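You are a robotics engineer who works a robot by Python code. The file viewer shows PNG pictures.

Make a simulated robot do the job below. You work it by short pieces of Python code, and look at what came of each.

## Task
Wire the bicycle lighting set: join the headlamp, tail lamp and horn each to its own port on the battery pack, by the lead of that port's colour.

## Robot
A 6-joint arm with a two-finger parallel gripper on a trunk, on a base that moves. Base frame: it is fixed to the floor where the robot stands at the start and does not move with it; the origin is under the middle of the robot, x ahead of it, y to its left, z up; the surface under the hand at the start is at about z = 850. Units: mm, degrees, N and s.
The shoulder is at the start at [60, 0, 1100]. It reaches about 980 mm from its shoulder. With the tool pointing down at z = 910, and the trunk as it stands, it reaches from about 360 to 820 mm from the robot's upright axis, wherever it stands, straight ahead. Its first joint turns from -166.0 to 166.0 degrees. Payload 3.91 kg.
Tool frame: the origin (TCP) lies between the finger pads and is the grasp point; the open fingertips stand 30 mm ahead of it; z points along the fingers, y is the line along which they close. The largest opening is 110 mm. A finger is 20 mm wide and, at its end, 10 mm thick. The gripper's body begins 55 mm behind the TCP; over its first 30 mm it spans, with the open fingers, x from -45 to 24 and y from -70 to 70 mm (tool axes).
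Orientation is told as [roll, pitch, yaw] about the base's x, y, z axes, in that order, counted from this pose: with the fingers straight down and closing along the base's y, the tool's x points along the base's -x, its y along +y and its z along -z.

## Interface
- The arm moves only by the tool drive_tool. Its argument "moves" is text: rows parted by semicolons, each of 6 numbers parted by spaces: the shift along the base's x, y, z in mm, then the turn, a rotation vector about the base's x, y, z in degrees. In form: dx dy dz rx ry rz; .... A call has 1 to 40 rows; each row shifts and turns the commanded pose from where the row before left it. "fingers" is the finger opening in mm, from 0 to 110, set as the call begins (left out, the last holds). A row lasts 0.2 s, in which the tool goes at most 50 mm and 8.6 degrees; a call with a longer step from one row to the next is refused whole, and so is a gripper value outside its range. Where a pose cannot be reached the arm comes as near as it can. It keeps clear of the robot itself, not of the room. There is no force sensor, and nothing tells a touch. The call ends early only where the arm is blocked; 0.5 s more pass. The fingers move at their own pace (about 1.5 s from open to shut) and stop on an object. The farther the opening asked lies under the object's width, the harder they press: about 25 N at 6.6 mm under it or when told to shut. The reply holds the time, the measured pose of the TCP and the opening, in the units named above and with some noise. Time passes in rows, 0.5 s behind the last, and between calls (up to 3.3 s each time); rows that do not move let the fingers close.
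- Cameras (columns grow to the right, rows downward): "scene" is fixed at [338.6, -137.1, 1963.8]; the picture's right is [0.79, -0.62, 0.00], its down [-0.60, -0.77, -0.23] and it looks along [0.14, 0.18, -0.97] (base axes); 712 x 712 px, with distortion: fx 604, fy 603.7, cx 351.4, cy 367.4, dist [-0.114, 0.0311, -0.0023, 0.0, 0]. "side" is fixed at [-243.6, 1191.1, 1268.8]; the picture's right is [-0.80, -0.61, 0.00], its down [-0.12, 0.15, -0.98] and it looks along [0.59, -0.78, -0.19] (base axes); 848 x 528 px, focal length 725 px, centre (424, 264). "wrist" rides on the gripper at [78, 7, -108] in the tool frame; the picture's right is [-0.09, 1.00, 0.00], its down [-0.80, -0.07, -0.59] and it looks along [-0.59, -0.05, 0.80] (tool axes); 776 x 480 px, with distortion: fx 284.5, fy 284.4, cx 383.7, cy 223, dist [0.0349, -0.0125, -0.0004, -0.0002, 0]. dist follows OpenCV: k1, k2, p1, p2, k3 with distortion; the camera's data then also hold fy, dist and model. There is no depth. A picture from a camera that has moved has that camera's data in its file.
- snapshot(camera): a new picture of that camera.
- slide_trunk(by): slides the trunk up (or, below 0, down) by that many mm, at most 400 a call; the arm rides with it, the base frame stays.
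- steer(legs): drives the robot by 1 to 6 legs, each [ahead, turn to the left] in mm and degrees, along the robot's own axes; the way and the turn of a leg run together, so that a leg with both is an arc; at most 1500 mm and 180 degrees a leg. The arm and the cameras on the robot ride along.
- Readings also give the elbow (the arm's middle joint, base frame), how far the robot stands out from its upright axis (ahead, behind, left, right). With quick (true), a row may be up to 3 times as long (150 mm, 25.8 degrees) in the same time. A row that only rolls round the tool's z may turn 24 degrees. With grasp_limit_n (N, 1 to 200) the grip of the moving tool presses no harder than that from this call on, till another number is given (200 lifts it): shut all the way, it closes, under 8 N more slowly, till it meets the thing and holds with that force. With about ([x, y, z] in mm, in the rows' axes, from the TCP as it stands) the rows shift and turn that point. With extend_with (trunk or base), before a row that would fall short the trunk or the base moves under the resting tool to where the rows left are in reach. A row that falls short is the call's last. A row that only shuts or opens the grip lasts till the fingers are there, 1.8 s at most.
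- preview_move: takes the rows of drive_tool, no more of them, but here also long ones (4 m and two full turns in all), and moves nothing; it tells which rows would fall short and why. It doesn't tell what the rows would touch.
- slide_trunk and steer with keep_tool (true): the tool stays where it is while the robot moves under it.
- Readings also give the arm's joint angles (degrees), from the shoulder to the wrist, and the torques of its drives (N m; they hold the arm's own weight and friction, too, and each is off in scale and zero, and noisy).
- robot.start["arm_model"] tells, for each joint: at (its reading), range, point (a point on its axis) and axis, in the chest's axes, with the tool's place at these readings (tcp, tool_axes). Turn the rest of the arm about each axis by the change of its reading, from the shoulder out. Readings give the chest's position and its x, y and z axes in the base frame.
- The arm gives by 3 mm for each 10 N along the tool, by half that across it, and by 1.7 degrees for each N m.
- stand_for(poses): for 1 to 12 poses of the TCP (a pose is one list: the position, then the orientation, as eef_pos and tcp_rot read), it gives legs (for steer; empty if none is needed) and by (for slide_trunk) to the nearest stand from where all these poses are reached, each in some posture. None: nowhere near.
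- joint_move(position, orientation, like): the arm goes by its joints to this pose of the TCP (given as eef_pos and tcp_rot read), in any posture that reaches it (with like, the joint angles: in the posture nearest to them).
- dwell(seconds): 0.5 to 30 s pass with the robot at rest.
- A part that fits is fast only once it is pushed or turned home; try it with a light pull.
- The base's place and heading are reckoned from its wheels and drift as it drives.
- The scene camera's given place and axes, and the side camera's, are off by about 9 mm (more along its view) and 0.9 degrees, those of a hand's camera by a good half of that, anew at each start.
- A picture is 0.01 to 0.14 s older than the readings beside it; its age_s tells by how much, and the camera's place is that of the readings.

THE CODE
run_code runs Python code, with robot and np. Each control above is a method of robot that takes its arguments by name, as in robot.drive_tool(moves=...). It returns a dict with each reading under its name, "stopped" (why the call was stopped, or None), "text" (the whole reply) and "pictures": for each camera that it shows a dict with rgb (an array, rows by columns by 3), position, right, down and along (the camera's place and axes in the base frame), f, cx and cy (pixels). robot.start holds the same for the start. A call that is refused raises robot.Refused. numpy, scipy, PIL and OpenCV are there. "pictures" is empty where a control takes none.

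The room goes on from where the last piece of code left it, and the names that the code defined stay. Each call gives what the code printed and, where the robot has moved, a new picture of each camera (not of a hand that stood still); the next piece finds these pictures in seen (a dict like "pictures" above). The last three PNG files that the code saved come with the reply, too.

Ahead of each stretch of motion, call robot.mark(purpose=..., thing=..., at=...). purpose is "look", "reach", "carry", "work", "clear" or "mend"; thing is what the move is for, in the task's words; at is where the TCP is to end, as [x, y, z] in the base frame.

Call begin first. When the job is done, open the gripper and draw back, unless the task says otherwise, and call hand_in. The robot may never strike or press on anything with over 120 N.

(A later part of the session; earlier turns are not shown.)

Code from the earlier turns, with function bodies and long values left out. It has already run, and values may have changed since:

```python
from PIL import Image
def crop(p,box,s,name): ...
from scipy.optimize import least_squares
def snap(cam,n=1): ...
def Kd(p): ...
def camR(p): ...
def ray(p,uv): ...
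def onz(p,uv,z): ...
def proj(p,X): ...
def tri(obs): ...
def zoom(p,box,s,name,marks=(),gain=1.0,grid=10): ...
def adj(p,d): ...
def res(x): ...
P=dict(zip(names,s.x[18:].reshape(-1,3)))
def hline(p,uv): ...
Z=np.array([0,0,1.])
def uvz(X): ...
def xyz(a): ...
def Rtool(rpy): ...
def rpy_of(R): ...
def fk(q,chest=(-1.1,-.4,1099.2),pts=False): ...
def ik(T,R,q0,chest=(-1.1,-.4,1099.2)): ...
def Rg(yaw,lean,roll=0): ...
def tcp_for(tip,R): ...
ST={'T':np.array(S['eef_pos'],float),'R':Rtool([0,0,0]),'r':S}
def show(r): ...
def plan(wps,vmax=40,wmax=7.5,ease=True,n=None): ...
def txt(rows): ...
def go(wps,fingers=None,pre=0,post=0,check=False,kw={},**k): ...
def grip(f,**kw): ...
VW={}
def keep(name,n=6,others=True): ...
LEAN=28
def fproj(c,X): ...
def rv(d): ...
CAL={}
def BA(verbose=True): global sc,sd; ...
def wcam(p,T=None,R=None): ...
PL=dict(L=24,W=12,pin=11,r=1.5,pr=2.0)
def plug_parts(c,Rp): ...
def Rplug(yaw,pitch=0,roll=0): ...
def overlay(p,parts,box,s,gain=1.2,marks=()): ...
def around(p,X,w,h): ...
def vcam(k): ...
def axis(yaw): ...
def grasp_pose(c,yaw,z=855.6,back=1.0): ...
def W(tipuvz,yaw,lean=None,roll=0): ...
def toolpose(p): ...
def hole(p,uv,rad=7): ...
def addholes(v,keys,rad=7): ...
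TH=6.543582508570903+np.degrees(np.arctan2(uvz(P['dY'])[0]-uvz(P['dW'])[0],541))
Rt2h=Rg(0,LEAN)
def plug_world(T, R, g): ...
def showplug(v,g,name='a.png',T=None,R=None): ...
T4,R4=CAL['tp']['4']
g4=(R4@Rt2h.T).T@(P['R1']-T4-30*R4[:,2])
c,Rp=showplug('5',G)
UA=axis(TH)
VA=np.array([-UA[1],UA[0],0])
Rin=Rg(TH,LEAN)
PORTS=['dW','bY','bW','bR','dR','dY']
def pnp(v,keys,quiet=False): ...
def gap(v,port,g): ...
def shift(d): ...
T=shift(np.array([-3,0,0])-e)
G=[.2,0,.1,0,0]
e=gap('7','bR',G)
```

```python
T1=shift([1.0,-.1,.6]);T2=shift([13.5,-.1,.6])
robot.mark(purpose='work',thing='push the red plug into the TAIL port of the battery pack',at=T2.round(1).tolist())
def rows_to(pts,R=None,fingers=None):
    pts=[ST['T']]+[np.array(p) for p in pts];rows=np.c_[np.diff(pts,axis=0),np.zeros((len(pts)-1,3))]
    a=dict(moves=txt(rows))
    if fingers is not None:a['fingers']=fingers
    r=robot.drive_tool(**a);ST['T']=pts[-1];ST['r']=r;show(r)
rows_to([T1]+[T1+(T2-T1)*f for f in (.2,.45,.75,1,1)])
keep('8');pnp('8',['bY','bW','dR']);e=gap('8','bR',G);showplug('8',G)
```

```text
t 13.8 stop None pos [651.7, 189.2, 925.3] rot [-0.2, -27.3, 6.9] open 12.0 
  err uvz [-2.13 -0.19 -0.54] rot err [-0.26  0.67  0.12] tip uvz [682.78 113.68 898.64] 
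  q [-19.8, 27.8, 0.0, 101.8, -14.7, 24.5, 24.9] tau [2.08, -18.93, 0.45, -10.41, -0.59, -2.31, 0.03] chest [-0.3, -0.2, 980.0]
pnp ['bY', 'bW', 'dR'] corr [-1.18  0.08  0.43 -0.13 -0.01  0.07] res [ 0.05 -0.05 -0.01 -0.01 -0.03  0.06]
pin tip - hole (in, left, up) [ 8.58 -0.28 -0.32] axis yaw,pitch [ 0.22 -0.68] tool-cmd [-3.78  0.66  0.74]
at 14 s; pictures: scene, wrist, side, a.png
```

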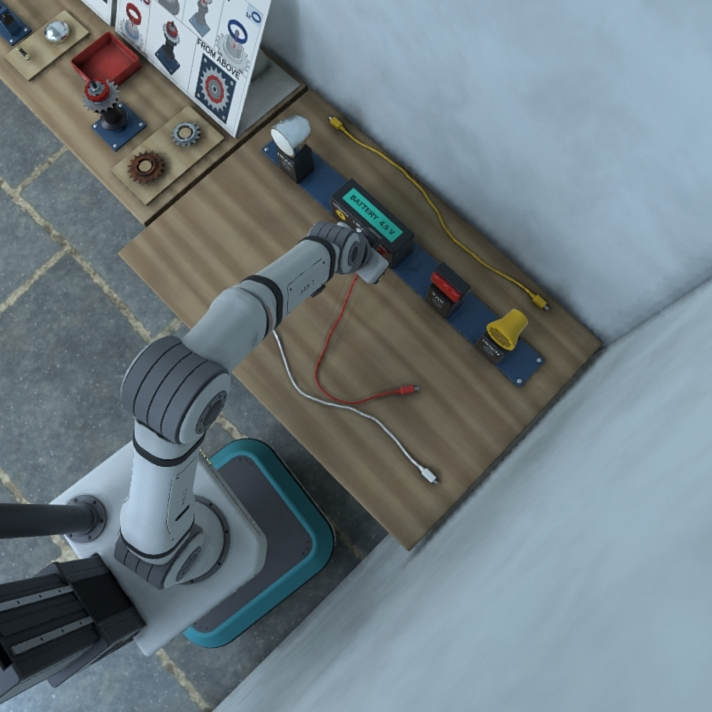

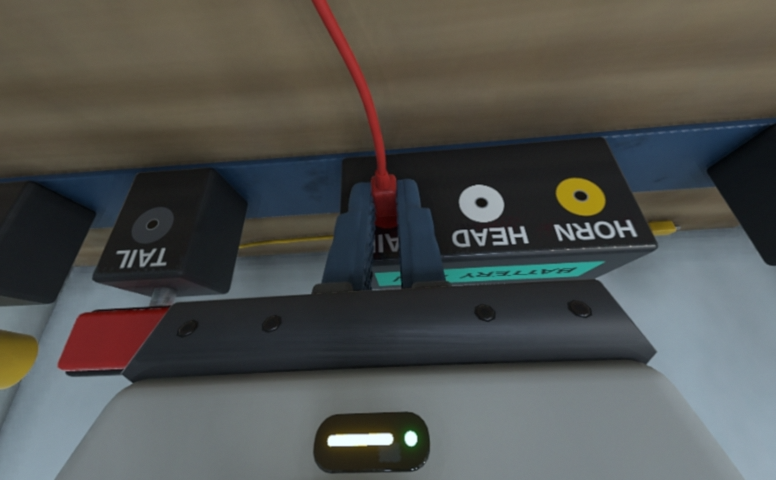

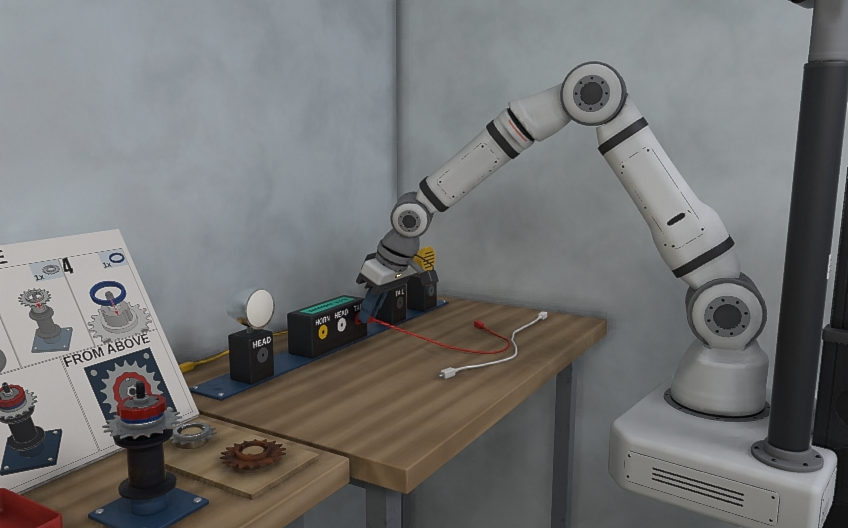

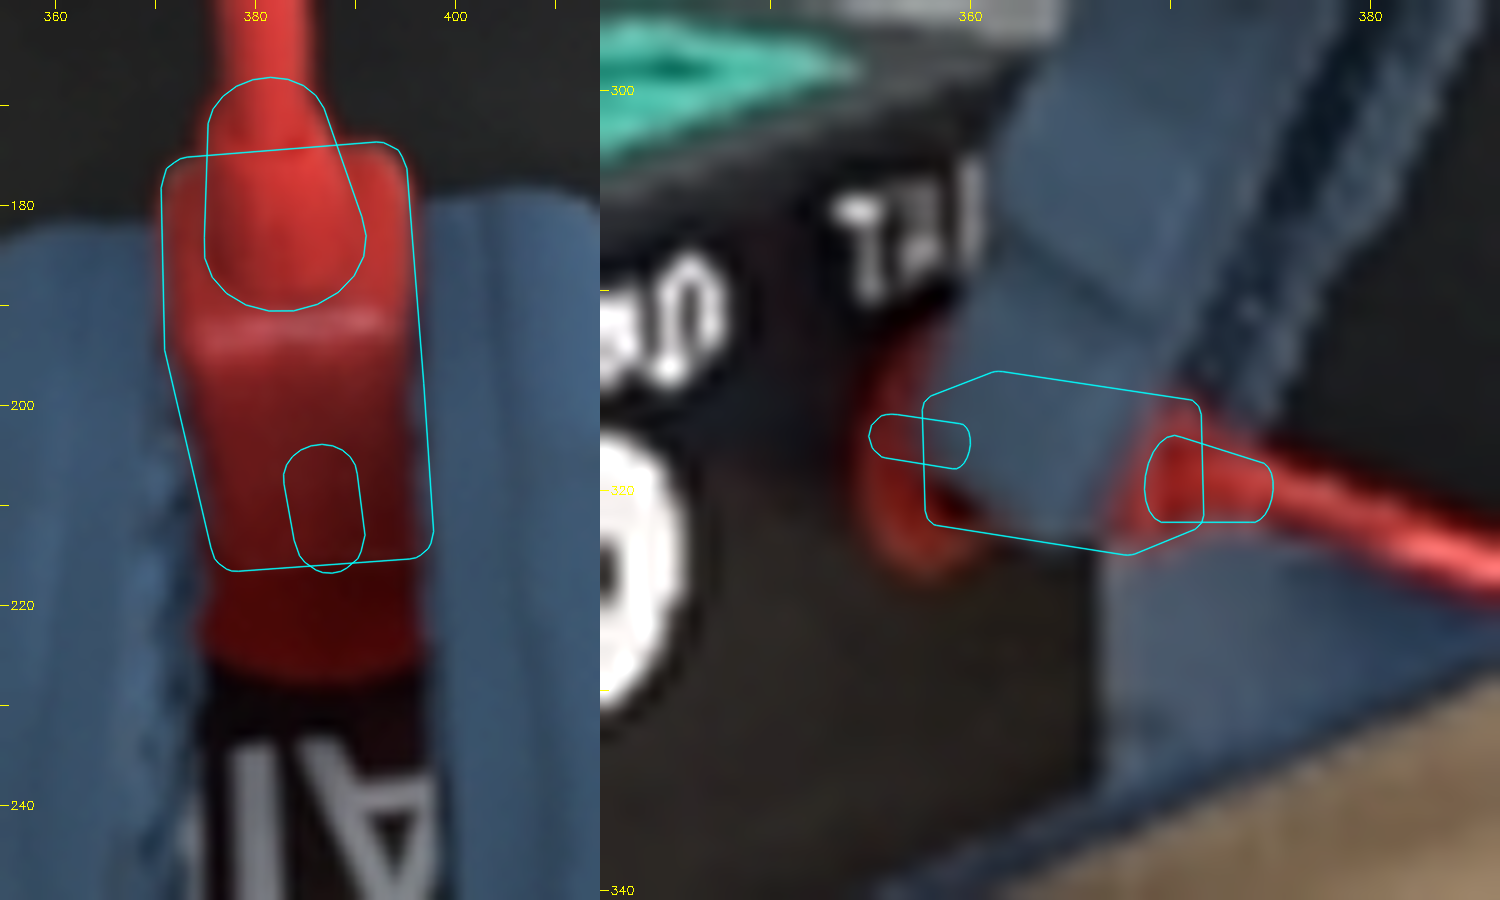

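```python
def force(r,ref):
    q=np.array(r['joint angles']);T,R,pts=fk(q,r['chest position'],True);tip=T+30*R[:,2];J=[]
    for i in (0,1,3,4,5):
        q2=q.copy();q2[i]+=.1;T2,R2=fk(q2,r['chest position']);J.append((T2+30*R2[:,2]-tip)/np.radians(.1)/1000)
    d=(np.array(r['joint torques'])-ref['joint torques'])[[0,1,3,4,5]];w=1/np.array([.3,.7,.4,.08,.08])
    F=np.linalg.lstsq(np.array(J)*w[:,None],d*w,rcond=None)[0];print('force by the tool (in, left, up)',uvz(F));return F
force(ST['r'],VW['7']['r'])
rows_to([shift([2,0,0]),shift([4,0,0]),shift([4,0,0])])
keep('9');pnp('9',['bY','bW','dR']);e=gap('9','bR',G);force(ST['r'],VW['7']['r']);showplug('9',G)
```

```text
force by the tool (in, left, up) [ 9.54 -1.16  0.5 ]
t 14.5 stop None pos [652.5, 188.8, 926.6] rot [-0.1, -27.2, 6.9] open 12.0 
  err uvz [-5.38 -0.69  0.76] rot err [-0.18  0.78  0.17] tip uvz [683.48 113.24 899.92] 
  q [-19.7, 28.2, 0.0, 101.2, -14.1, 24.8, 24.3] tau [3.9, -19.38, 0.53, -12.17, -0.9, -3.17, 0.02] chest [-1.9, 0.3, 980.3]
pnp ['bY', 'bW', 'dR'] corr [-0.11  0.45 -0.19 -0.06 -0.    0.08] res [ 0.02 -0.05 -0.01  0.01  0.02  0.03]
pin tip - hole (in, left, up) [10.34 -0.27 -0.4 ] axis yaw,pitch [ 0.27 -0.79] tool-cmd [-5.97  0.59  0.74]
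force by the tool (in, left, up) [14.92 -2.88  0.26]
at 15 s; pictures: scene, wrist, side, a.png
```

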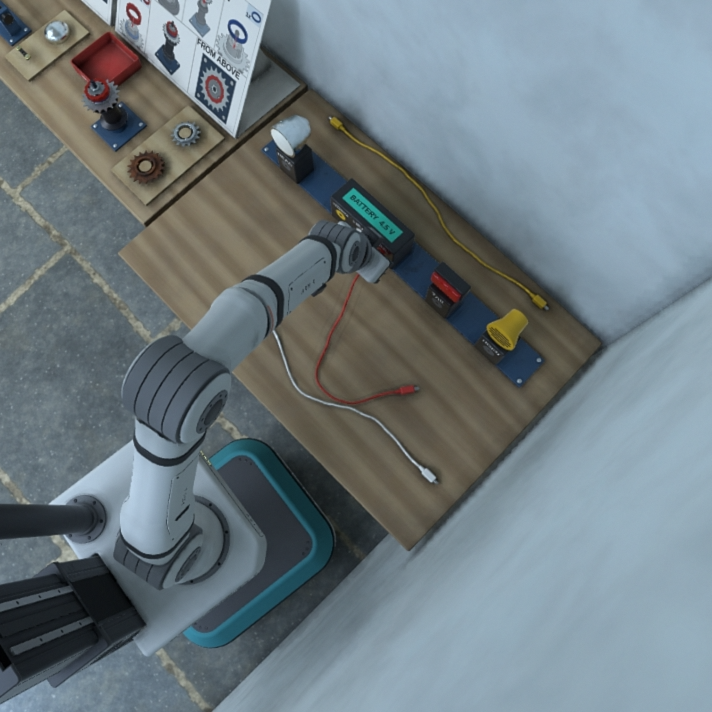

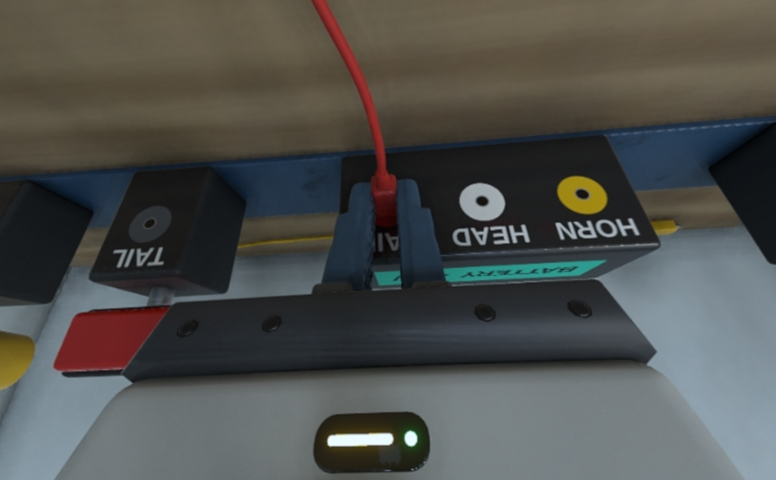

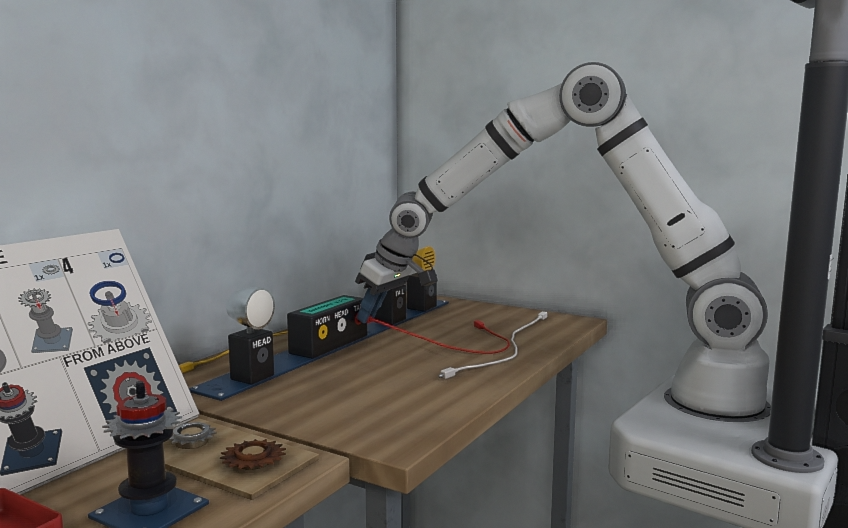

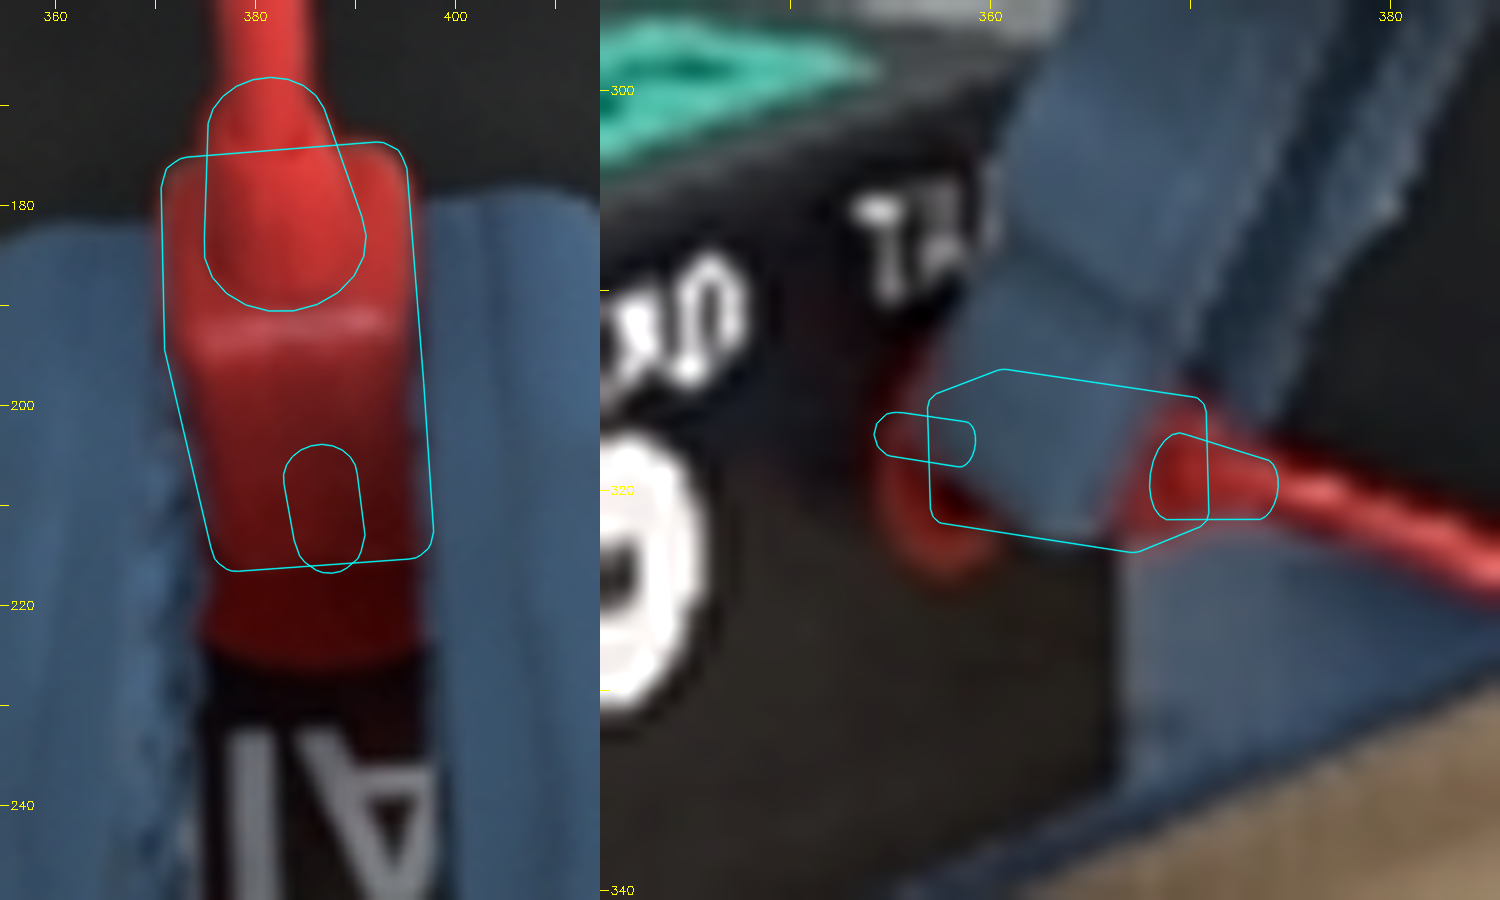

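```python
rows_to([shift([2.5,.4,0]),shift([2.5,.4,0])])
keep('10');pnp('10',['bY','bW','dR']);e=gap('10','bR',G);force(ST['r'],VW['7']['r']);showplug('10',G)
```

```text
t 15.0 stop None pos [652.7, 189.0, 926.8] rot [-0.2, -26.8, 6.8] open 12.0 
  err uvz [-7.66 -0.92  0.96] rot err [-0.32  1.17  0.02] tip uvz [683.51 113.34 900.02] 
  q [-19.7, 28.4, 0.0, 100.9, -14.0, 25.4, 24.3] tau [3.64, -19.42, 0.69, -13.96, -1.1, -4.14, 0.01] chest [-2.4, 0.1, 980.3]
pnp ['bY', 'bW', 'dR'] corr [-0.83  0.52 -0.05 -0.05  0.01  0.08] res [ 0.05 -0.06 -0.02  0.02 -0.    0.02]
pin tip - hole (in, left, up) [10.39 -0.22 -0.45] axis yaw,pitch [ 0.12 -1.15] tool-cmd [-8.25  0.37  0.92]
force by the tool (in, left, up) [19.68 -1.92 -0.2 ]
at 15 s; pictures: scene, wrist, side, a.png
```

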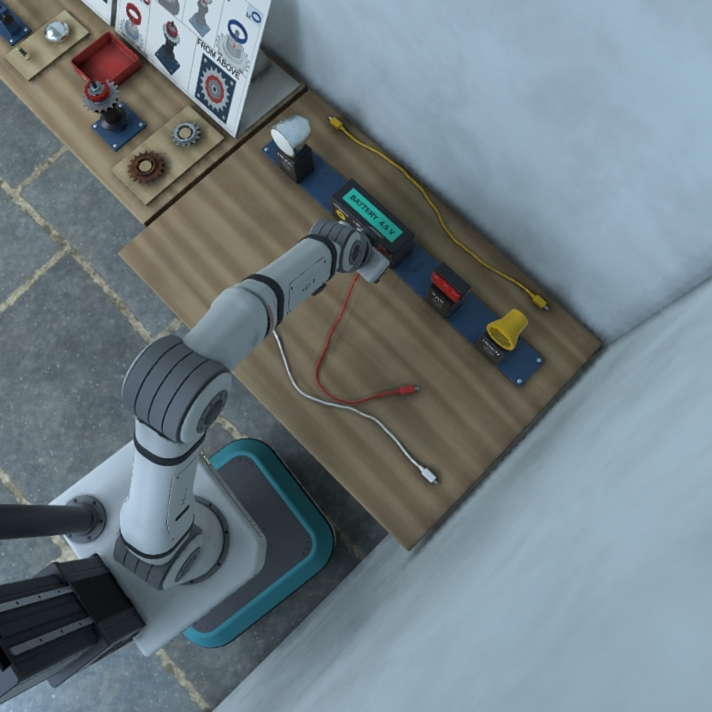

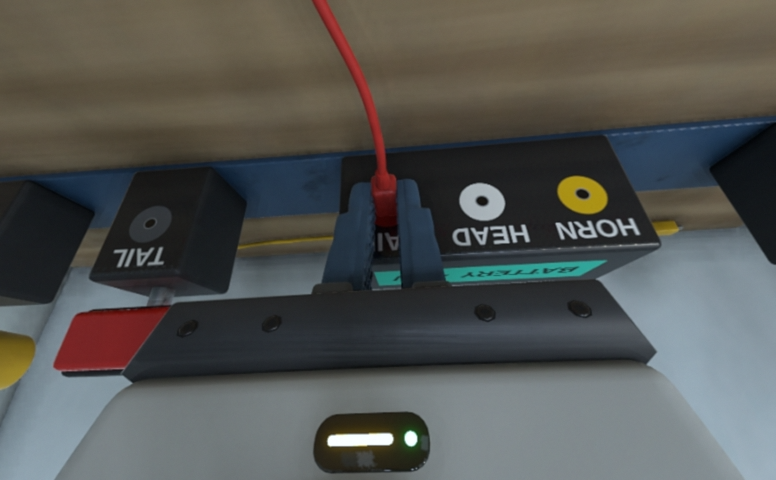

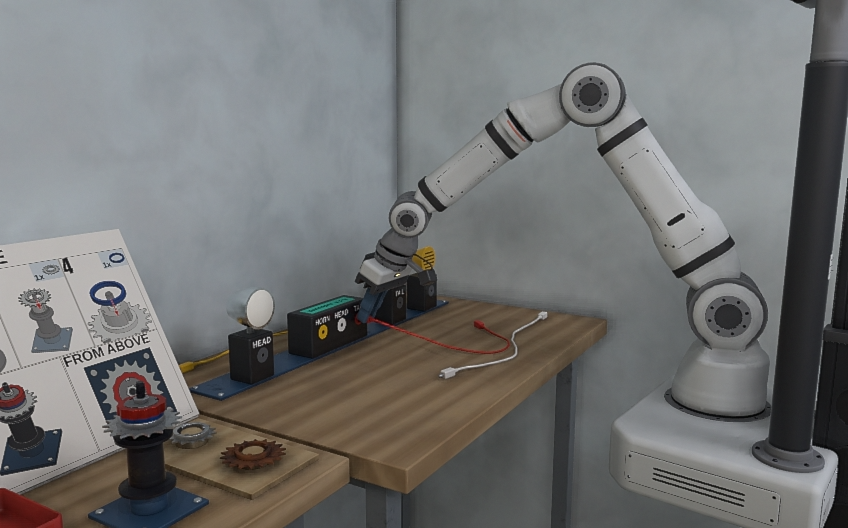

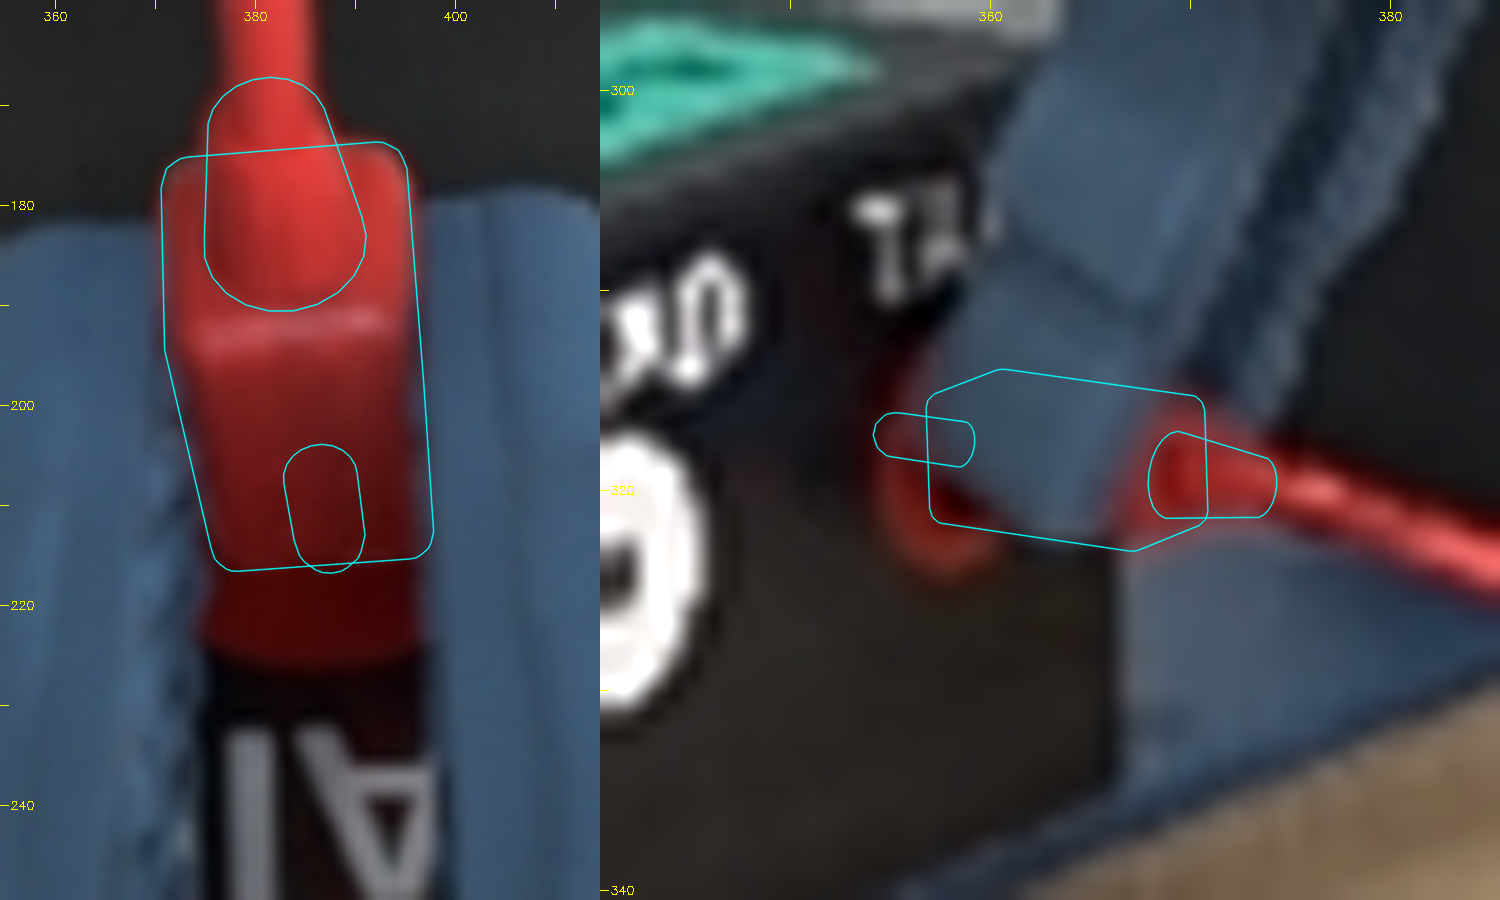

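```python
robot.mark(purpose='work',thing='try the red plug with a light pull',at=shift([-9,0,0]).round(1).tolist())
rows_to([shift([-5,0,0]),shift([-8,0,0]),shift([-9,0,0]),shift([-9,0,0])])
keep('11');pnp('11',['bY','bW','dR']);e=gap('11','bR',G);force(ST['r'],VW['7']['r'])
zoom(VW['11']['sc'],(300,330,460,500),6,'a.png',gain=1.3)
```

```text
t 15.9 stop None pos [652.2, 188.9, 926.2] rot [-0.1, -27.9, 6.8] open 12.0 
  err uvz [ 0.83 -0.94  0.36] rot err [-0.1   0.09  0.07] tip uvz [683.52 113.36 899.69] 
  q [-19.8, 27.8, 0.0, 102.2, -15.5, 23.6, 25.8] tau [0.53, -18.35, 0.36, -7.24, -0.15, -0.64, -0.02] chest [-0.2, -0.0, 979.2]
pnp ['bY', 'bW', 'dR'] corr [-0.29  0.8  -0.16 -0.02  0.    0.08] res [ 0.03 -0.04 -0.01  0.02  0.02  0.01]
pin tip - hole (in, left, up) [10.39 -0.18 -0.3 ] axis yaw,pitch [ 0.2  -0.01] tool-cmd [0.22 0.34 0.34]
force by the tool (in, left, up) [ 0.07 -0.43  1.19]
at 16 s; pictures: scene, wrist, side, a.png
```

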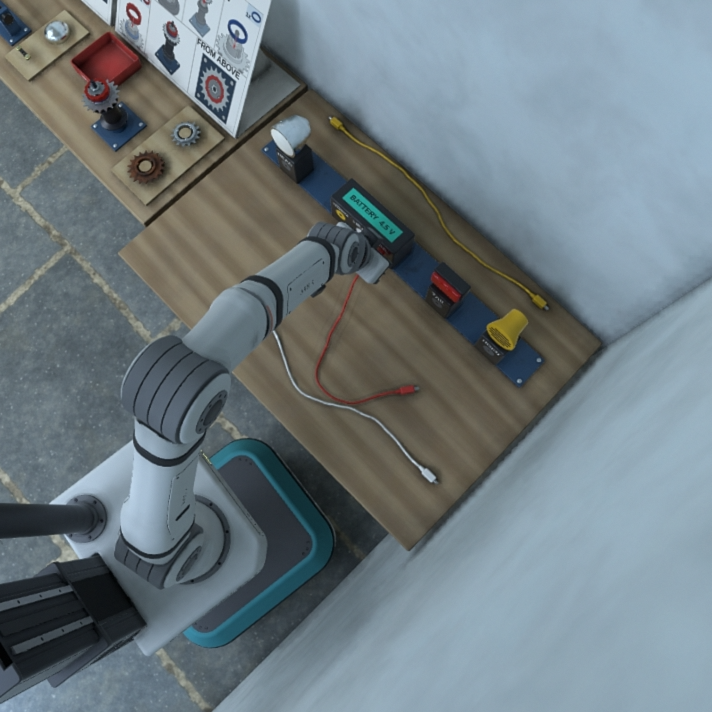

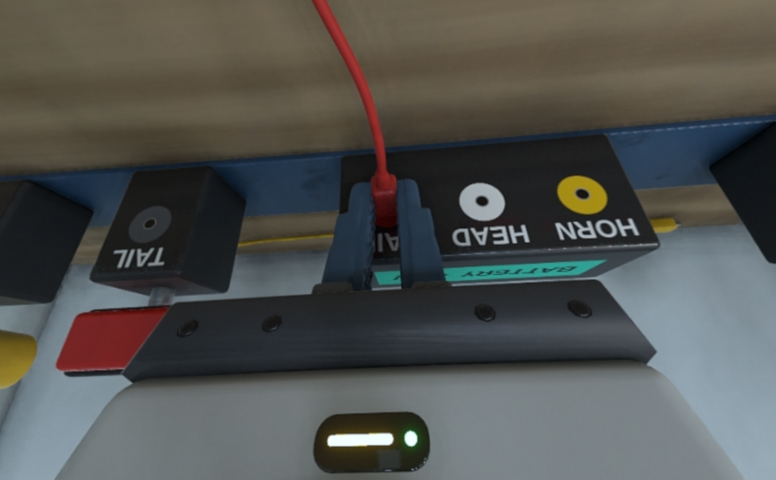

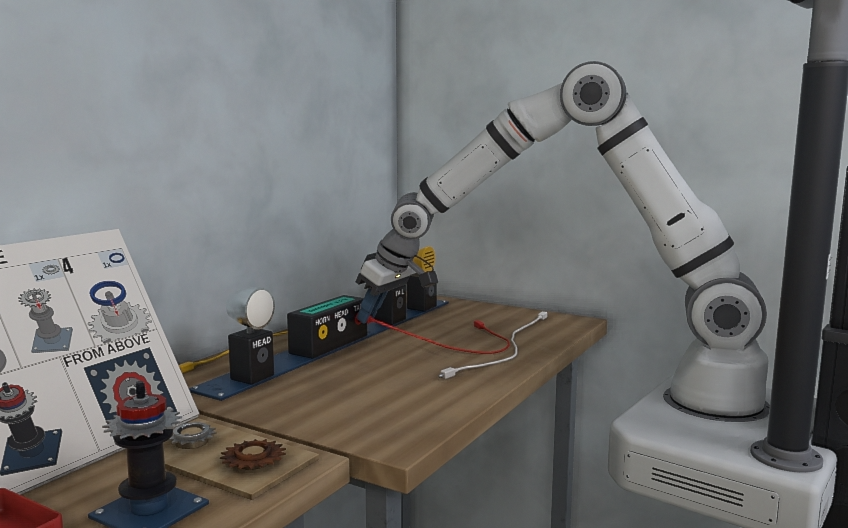

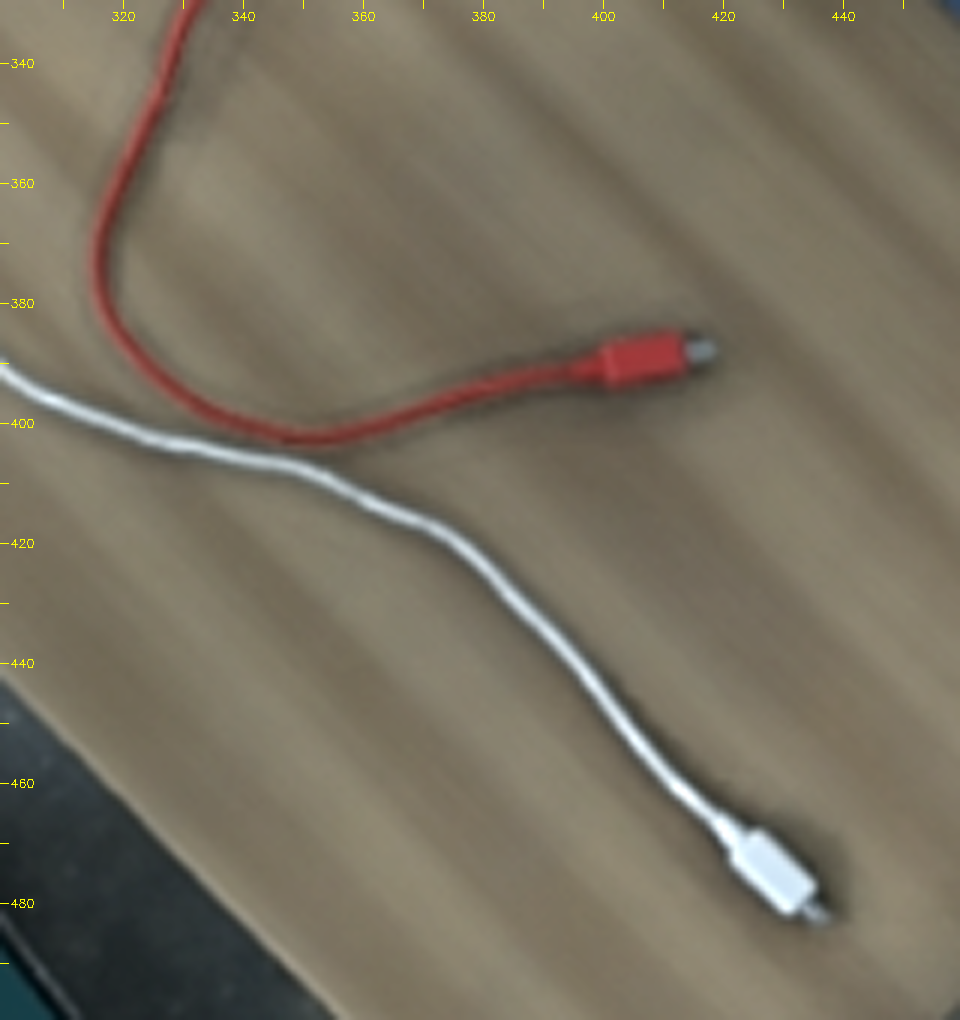

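```python
rows_to([shift([-1.6,0,0])])
keep('12');pnp('12',['bY','bW','dR']);e=gap('12','bR',G);force(ST['r'],VW['7']['r'])
s_=adj(VW['12']['sc'],CAL['x'][:6]);d_=adj(VW['12']['sd'],CAL['x'][6:12])
c=onz(s_,(406.7,389.0),856.7);a=onz(s_,(418.7,387.6),856.7)-onz(s_,(396,390.6),856.7);yaw=np.degrees(np.arctan2(a[1],a[0]));print(c,uvz(c),yaw)
P['R2b']=c
Image.fromarray(np.hstack([overlay(k,plug_parts(c,Rplug(yaw))[:3],around(k,c,40,40),15) for k in (s_,d_)])).save('a.png')
```

```text
t 16.3 stop None pos [650.6, 189.6, 925.8] rot [-0.1, -28.2, 6.8] open 12.0 
  err uvz [ 0.92 -0.06 -0.04] rot err [-0.06 -0.21  0.07] tip uvz [682.14 114.23 899.36] 
  q [-19.9, 27.6, 0.0, 102.5, -16.1, 23.1, 26.3] tau [-0.76, -18.29, 0.59, -4.77, 0.14, 0.49, -0.01] chest [0.3, -0.0, 979.2]
pnp ['bY', 'bW', 'dR'] corr [ 0.3   0.5  -0.06 -0.07 -0.01  0.13] res [ 0.04 -0.06 -0.06  0.02  0.04  0.04]
pin tip - hole (in, left, up) [10.37 -0.14 -0.28] axis yaw,pitch [0.26 0.29] tool-cmd [1.66 0.36 0.16]
force by the tool (in, left, up) [-6.82  0.28  1.88]
[554.42 -39.53 856.7 ] [ 546.31 -102.46  856.7 ] -30.789366480727303
at 16 s; pictures: scene, wrist, side, a.png
```

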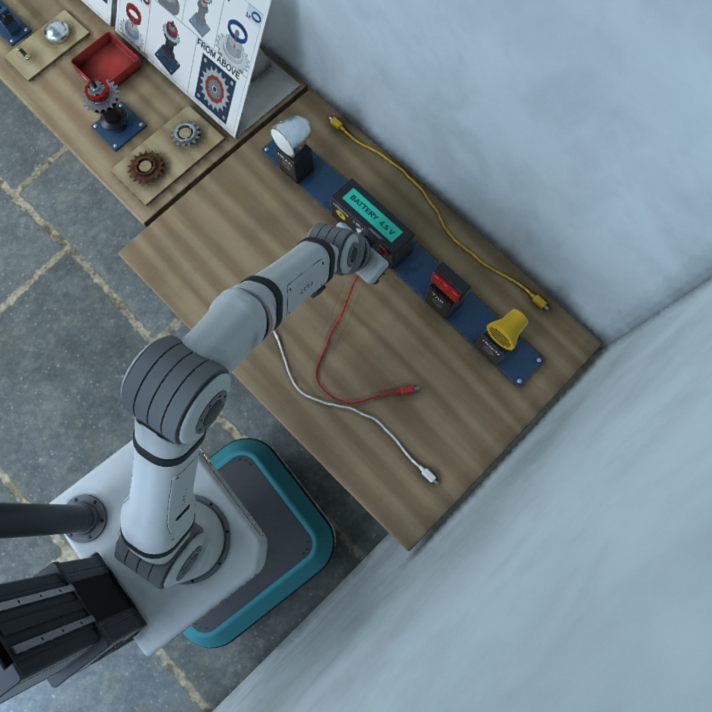

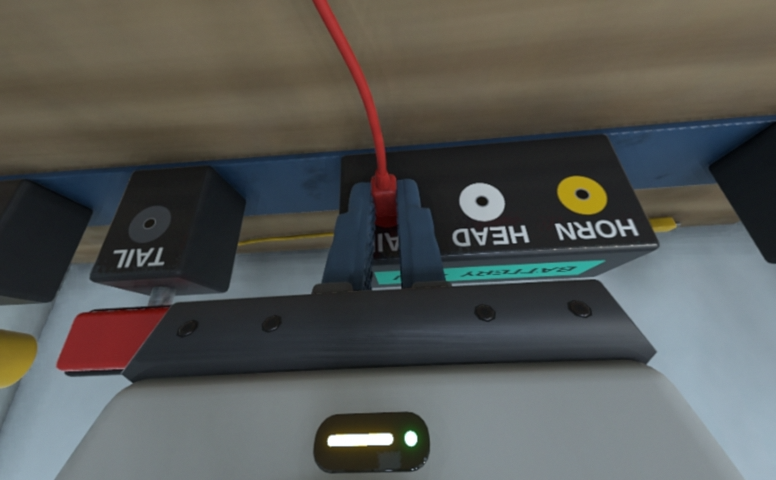

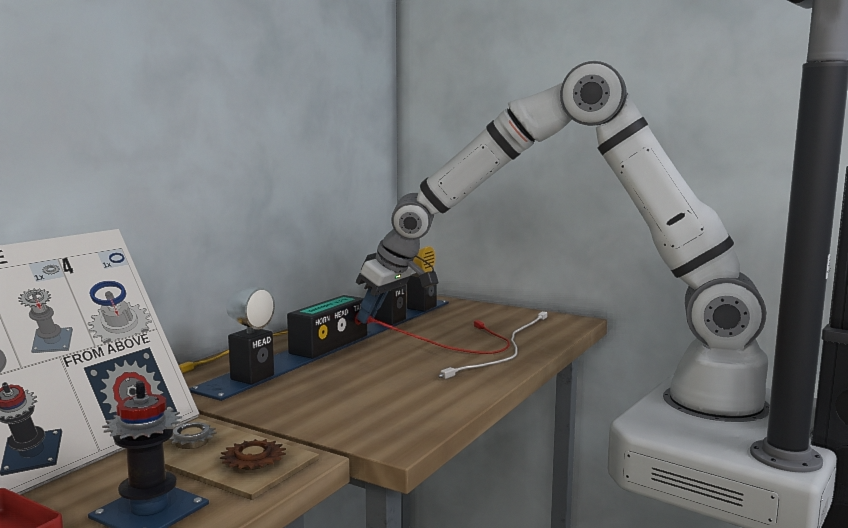

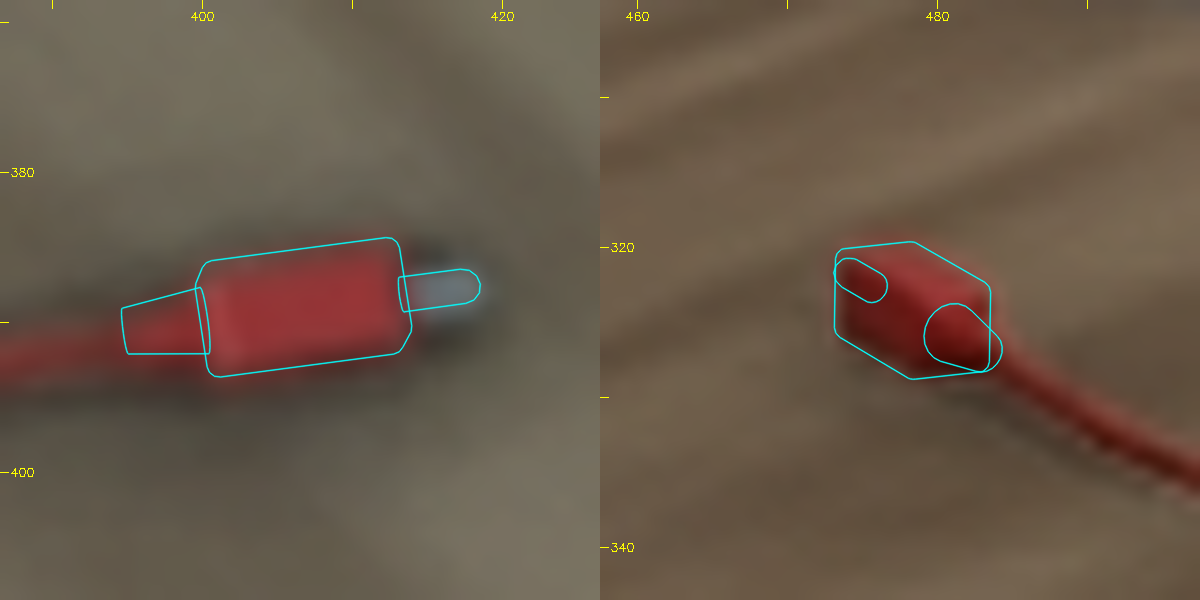

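```python
def release(thing,op=30,up=32):
    R=ST['R'];T=ST['T']-up*R[:,2]
    robot.mark(purpose='clear',thing=thing,at=T.round(1).tolist())
    rows_to([ST['T'],ST['T'],ST['T']-.35*up*R[:,2],T],fingers=op)
release('red plug in the battery pack')
keep('13',n=3)
Tg,R=grasp_pose(P['R2b'],-31);Tpre=Tg+32*Z-10*axis(-31)
robot.mark(purpose='reach',thing='red lead, second plug',at=Tg.round(1).tolist())
go([W((610,30,930),-8),(Tpre,R)],vmax=42)
p=keep('14');c=wcam(p)
Image.fromarray(np.hstack([overlay(c,plug_parts(P['R2b'],Rplug(-31))[:3],around(c,P['R2b'],70,70),10,gain=1.3),zoom(p['sd'],(335,295,405,365),10,None,gain=1.6)])).save('a.png')
```

```text
t 18.1 stop None pos [636.3, 187.8, 955.1] rot [0.3, -28.0, 6.7] open 30.2 
  err uvz [ 1.53 -0.18  1.01] rot err [0.26 0.03 0.15] tip uvz [667.64 114.26 928.61] 
  q [-20.0, 23.5, 0.0, 103.9, -13.7, 25.8, 24.2] tau [0.88, -16.5, 0.6, -7.21, 0.04, -0.37, -0.04] chest [-0.1, -0.0, 979.2]
t 20.0 stop None pos [534.8, -26.5, 913.3] rot [-0.1, -28.0, -30.9] open 30.2 
  err uvz [ 1.88 -0.1  -0.79] rot err [-0.08  0.05  0.05] tip uvz [539.45 -95.88 886.81] 
  q [-3.4, 13.6, 0.0, 127.7, -46.7, 21.4, 75.6] tau [-0.05, -12.19, 0.56, -5.88, -0.28, -0.09, 0.04] chest [-0.2, -0.1, 979.2]
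at 20 s; pictures: scene, wrist, side, a.png
```

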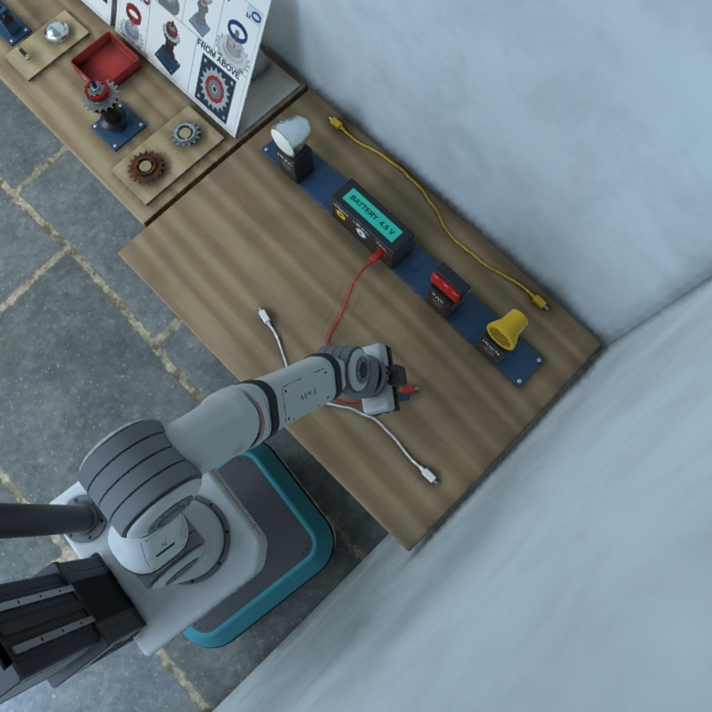

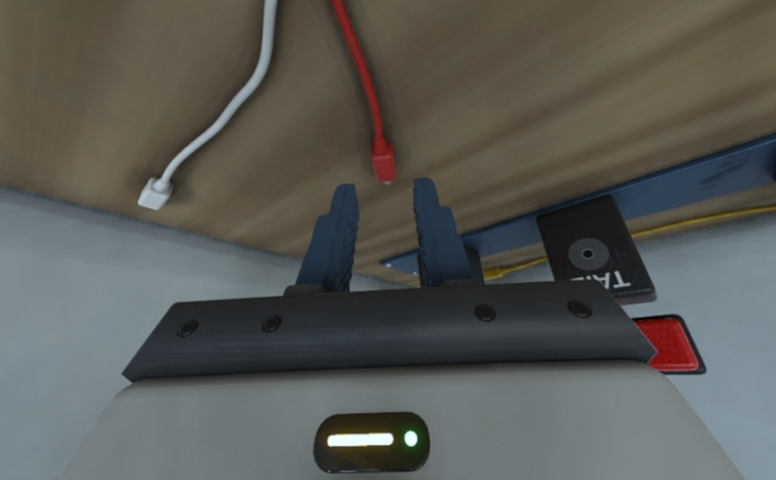

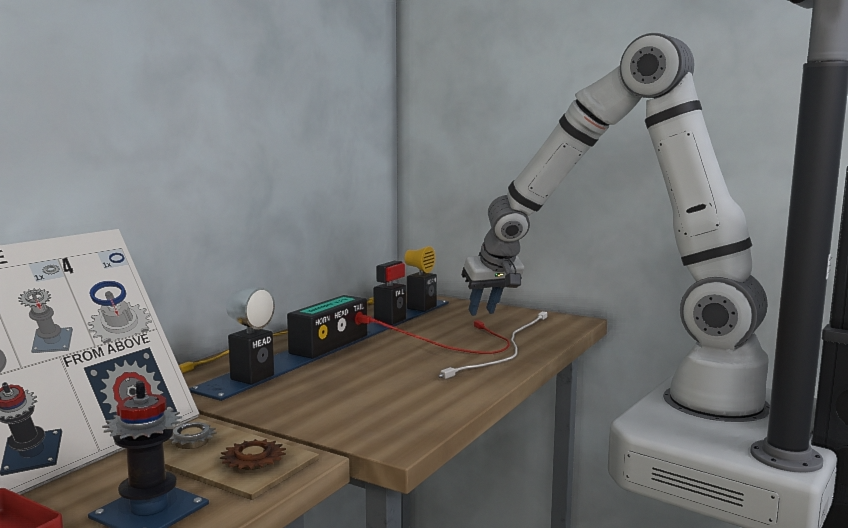

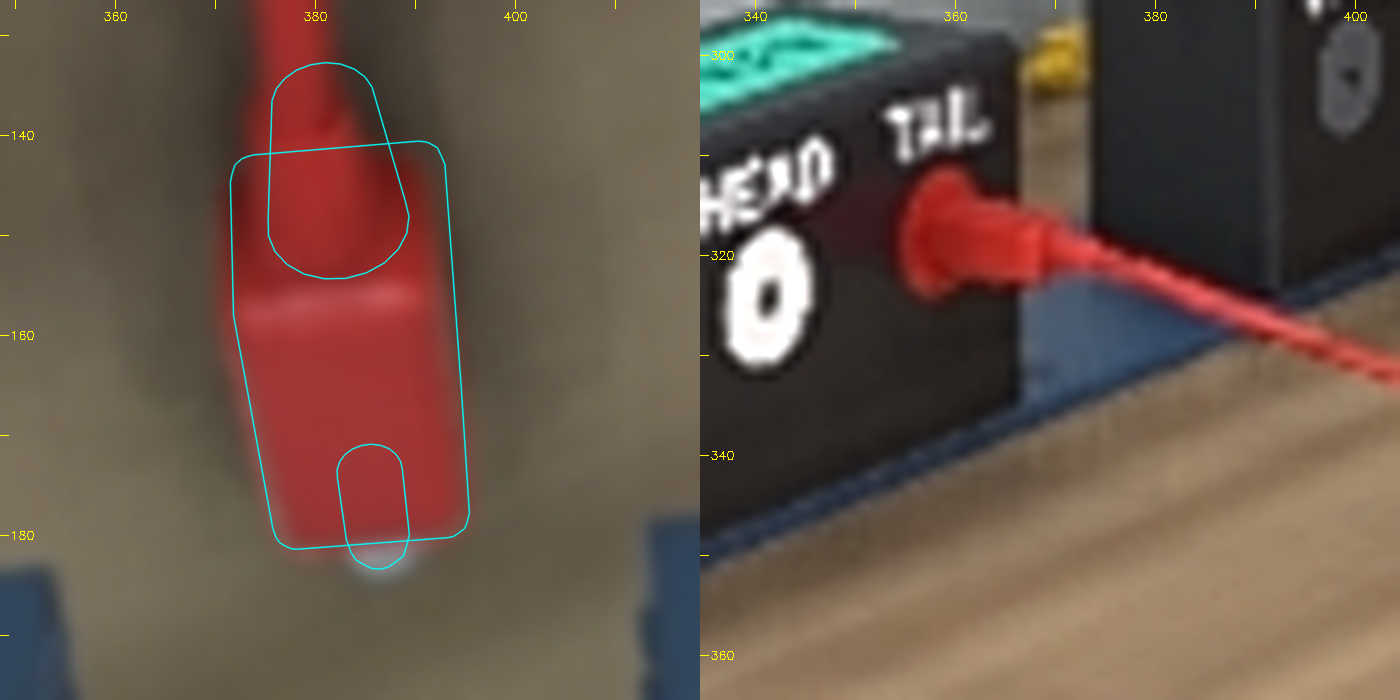

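```python
T14,R14=pnp('14',['dR']);print(uvz(T14-ST['T']))
c=P['R2b']+.4*axis(-29)-.4*axis(61)
Tg,R=grasp_pose(c,-29,z=855.8,back=1.2)
go([(Tg,R)],fingers=26,vmax=18)
p=keep('15');T_,R_=pnp('15',['dR']);w=wcam(p,T_,R_)
print('plug from tip',(R_@Rt2h.T).T@(c-T_-30*R_[:,2]))
Image.fromarray(np.hstack([overlay(w,plug_parts(c,Rplug(-29))[:3],(345,155,425,235),10,gain=1.6),zoom(p['sd'],(460,300,500,340),20,None,gain=1.6)])).save('a.png')
```

```text
pnp ['dR'] corr [-0.12  0.22 -0.43 -0.02  0.04  0.02] res [ 0.01 -0.03]
[ 0.88 -0.4  -0.47]
t 21.3 stop None pos [541.2, -31.9, 882.7] rot [-0.1, -28.0, -29.1] open 26.0 
  err uvz [0.08 0.76 0.41] rot err [-0.08  0.04 -0.15] tip uvz [ 545.45 -101.62  856.21] 
  q [-2.1, 17.9, 0.0, 127.9, -55.9, 17.2, 82.9] tau [0.01, -13.55, 0.59, -5.2, -0.2, -0.11, -0.01] chest [-0.4, -0.1, 979.2]
  skip dR [603.5  293.58] (array([595.32, 287.95]), np.float64(8.6))
pnp [] corr [0. 0. 0. 0. 0. 0.] res []
plug from tip [ 1.67 -0.41  0.49]
at 21 s; pictures: scene, wrist, side, a.png
```

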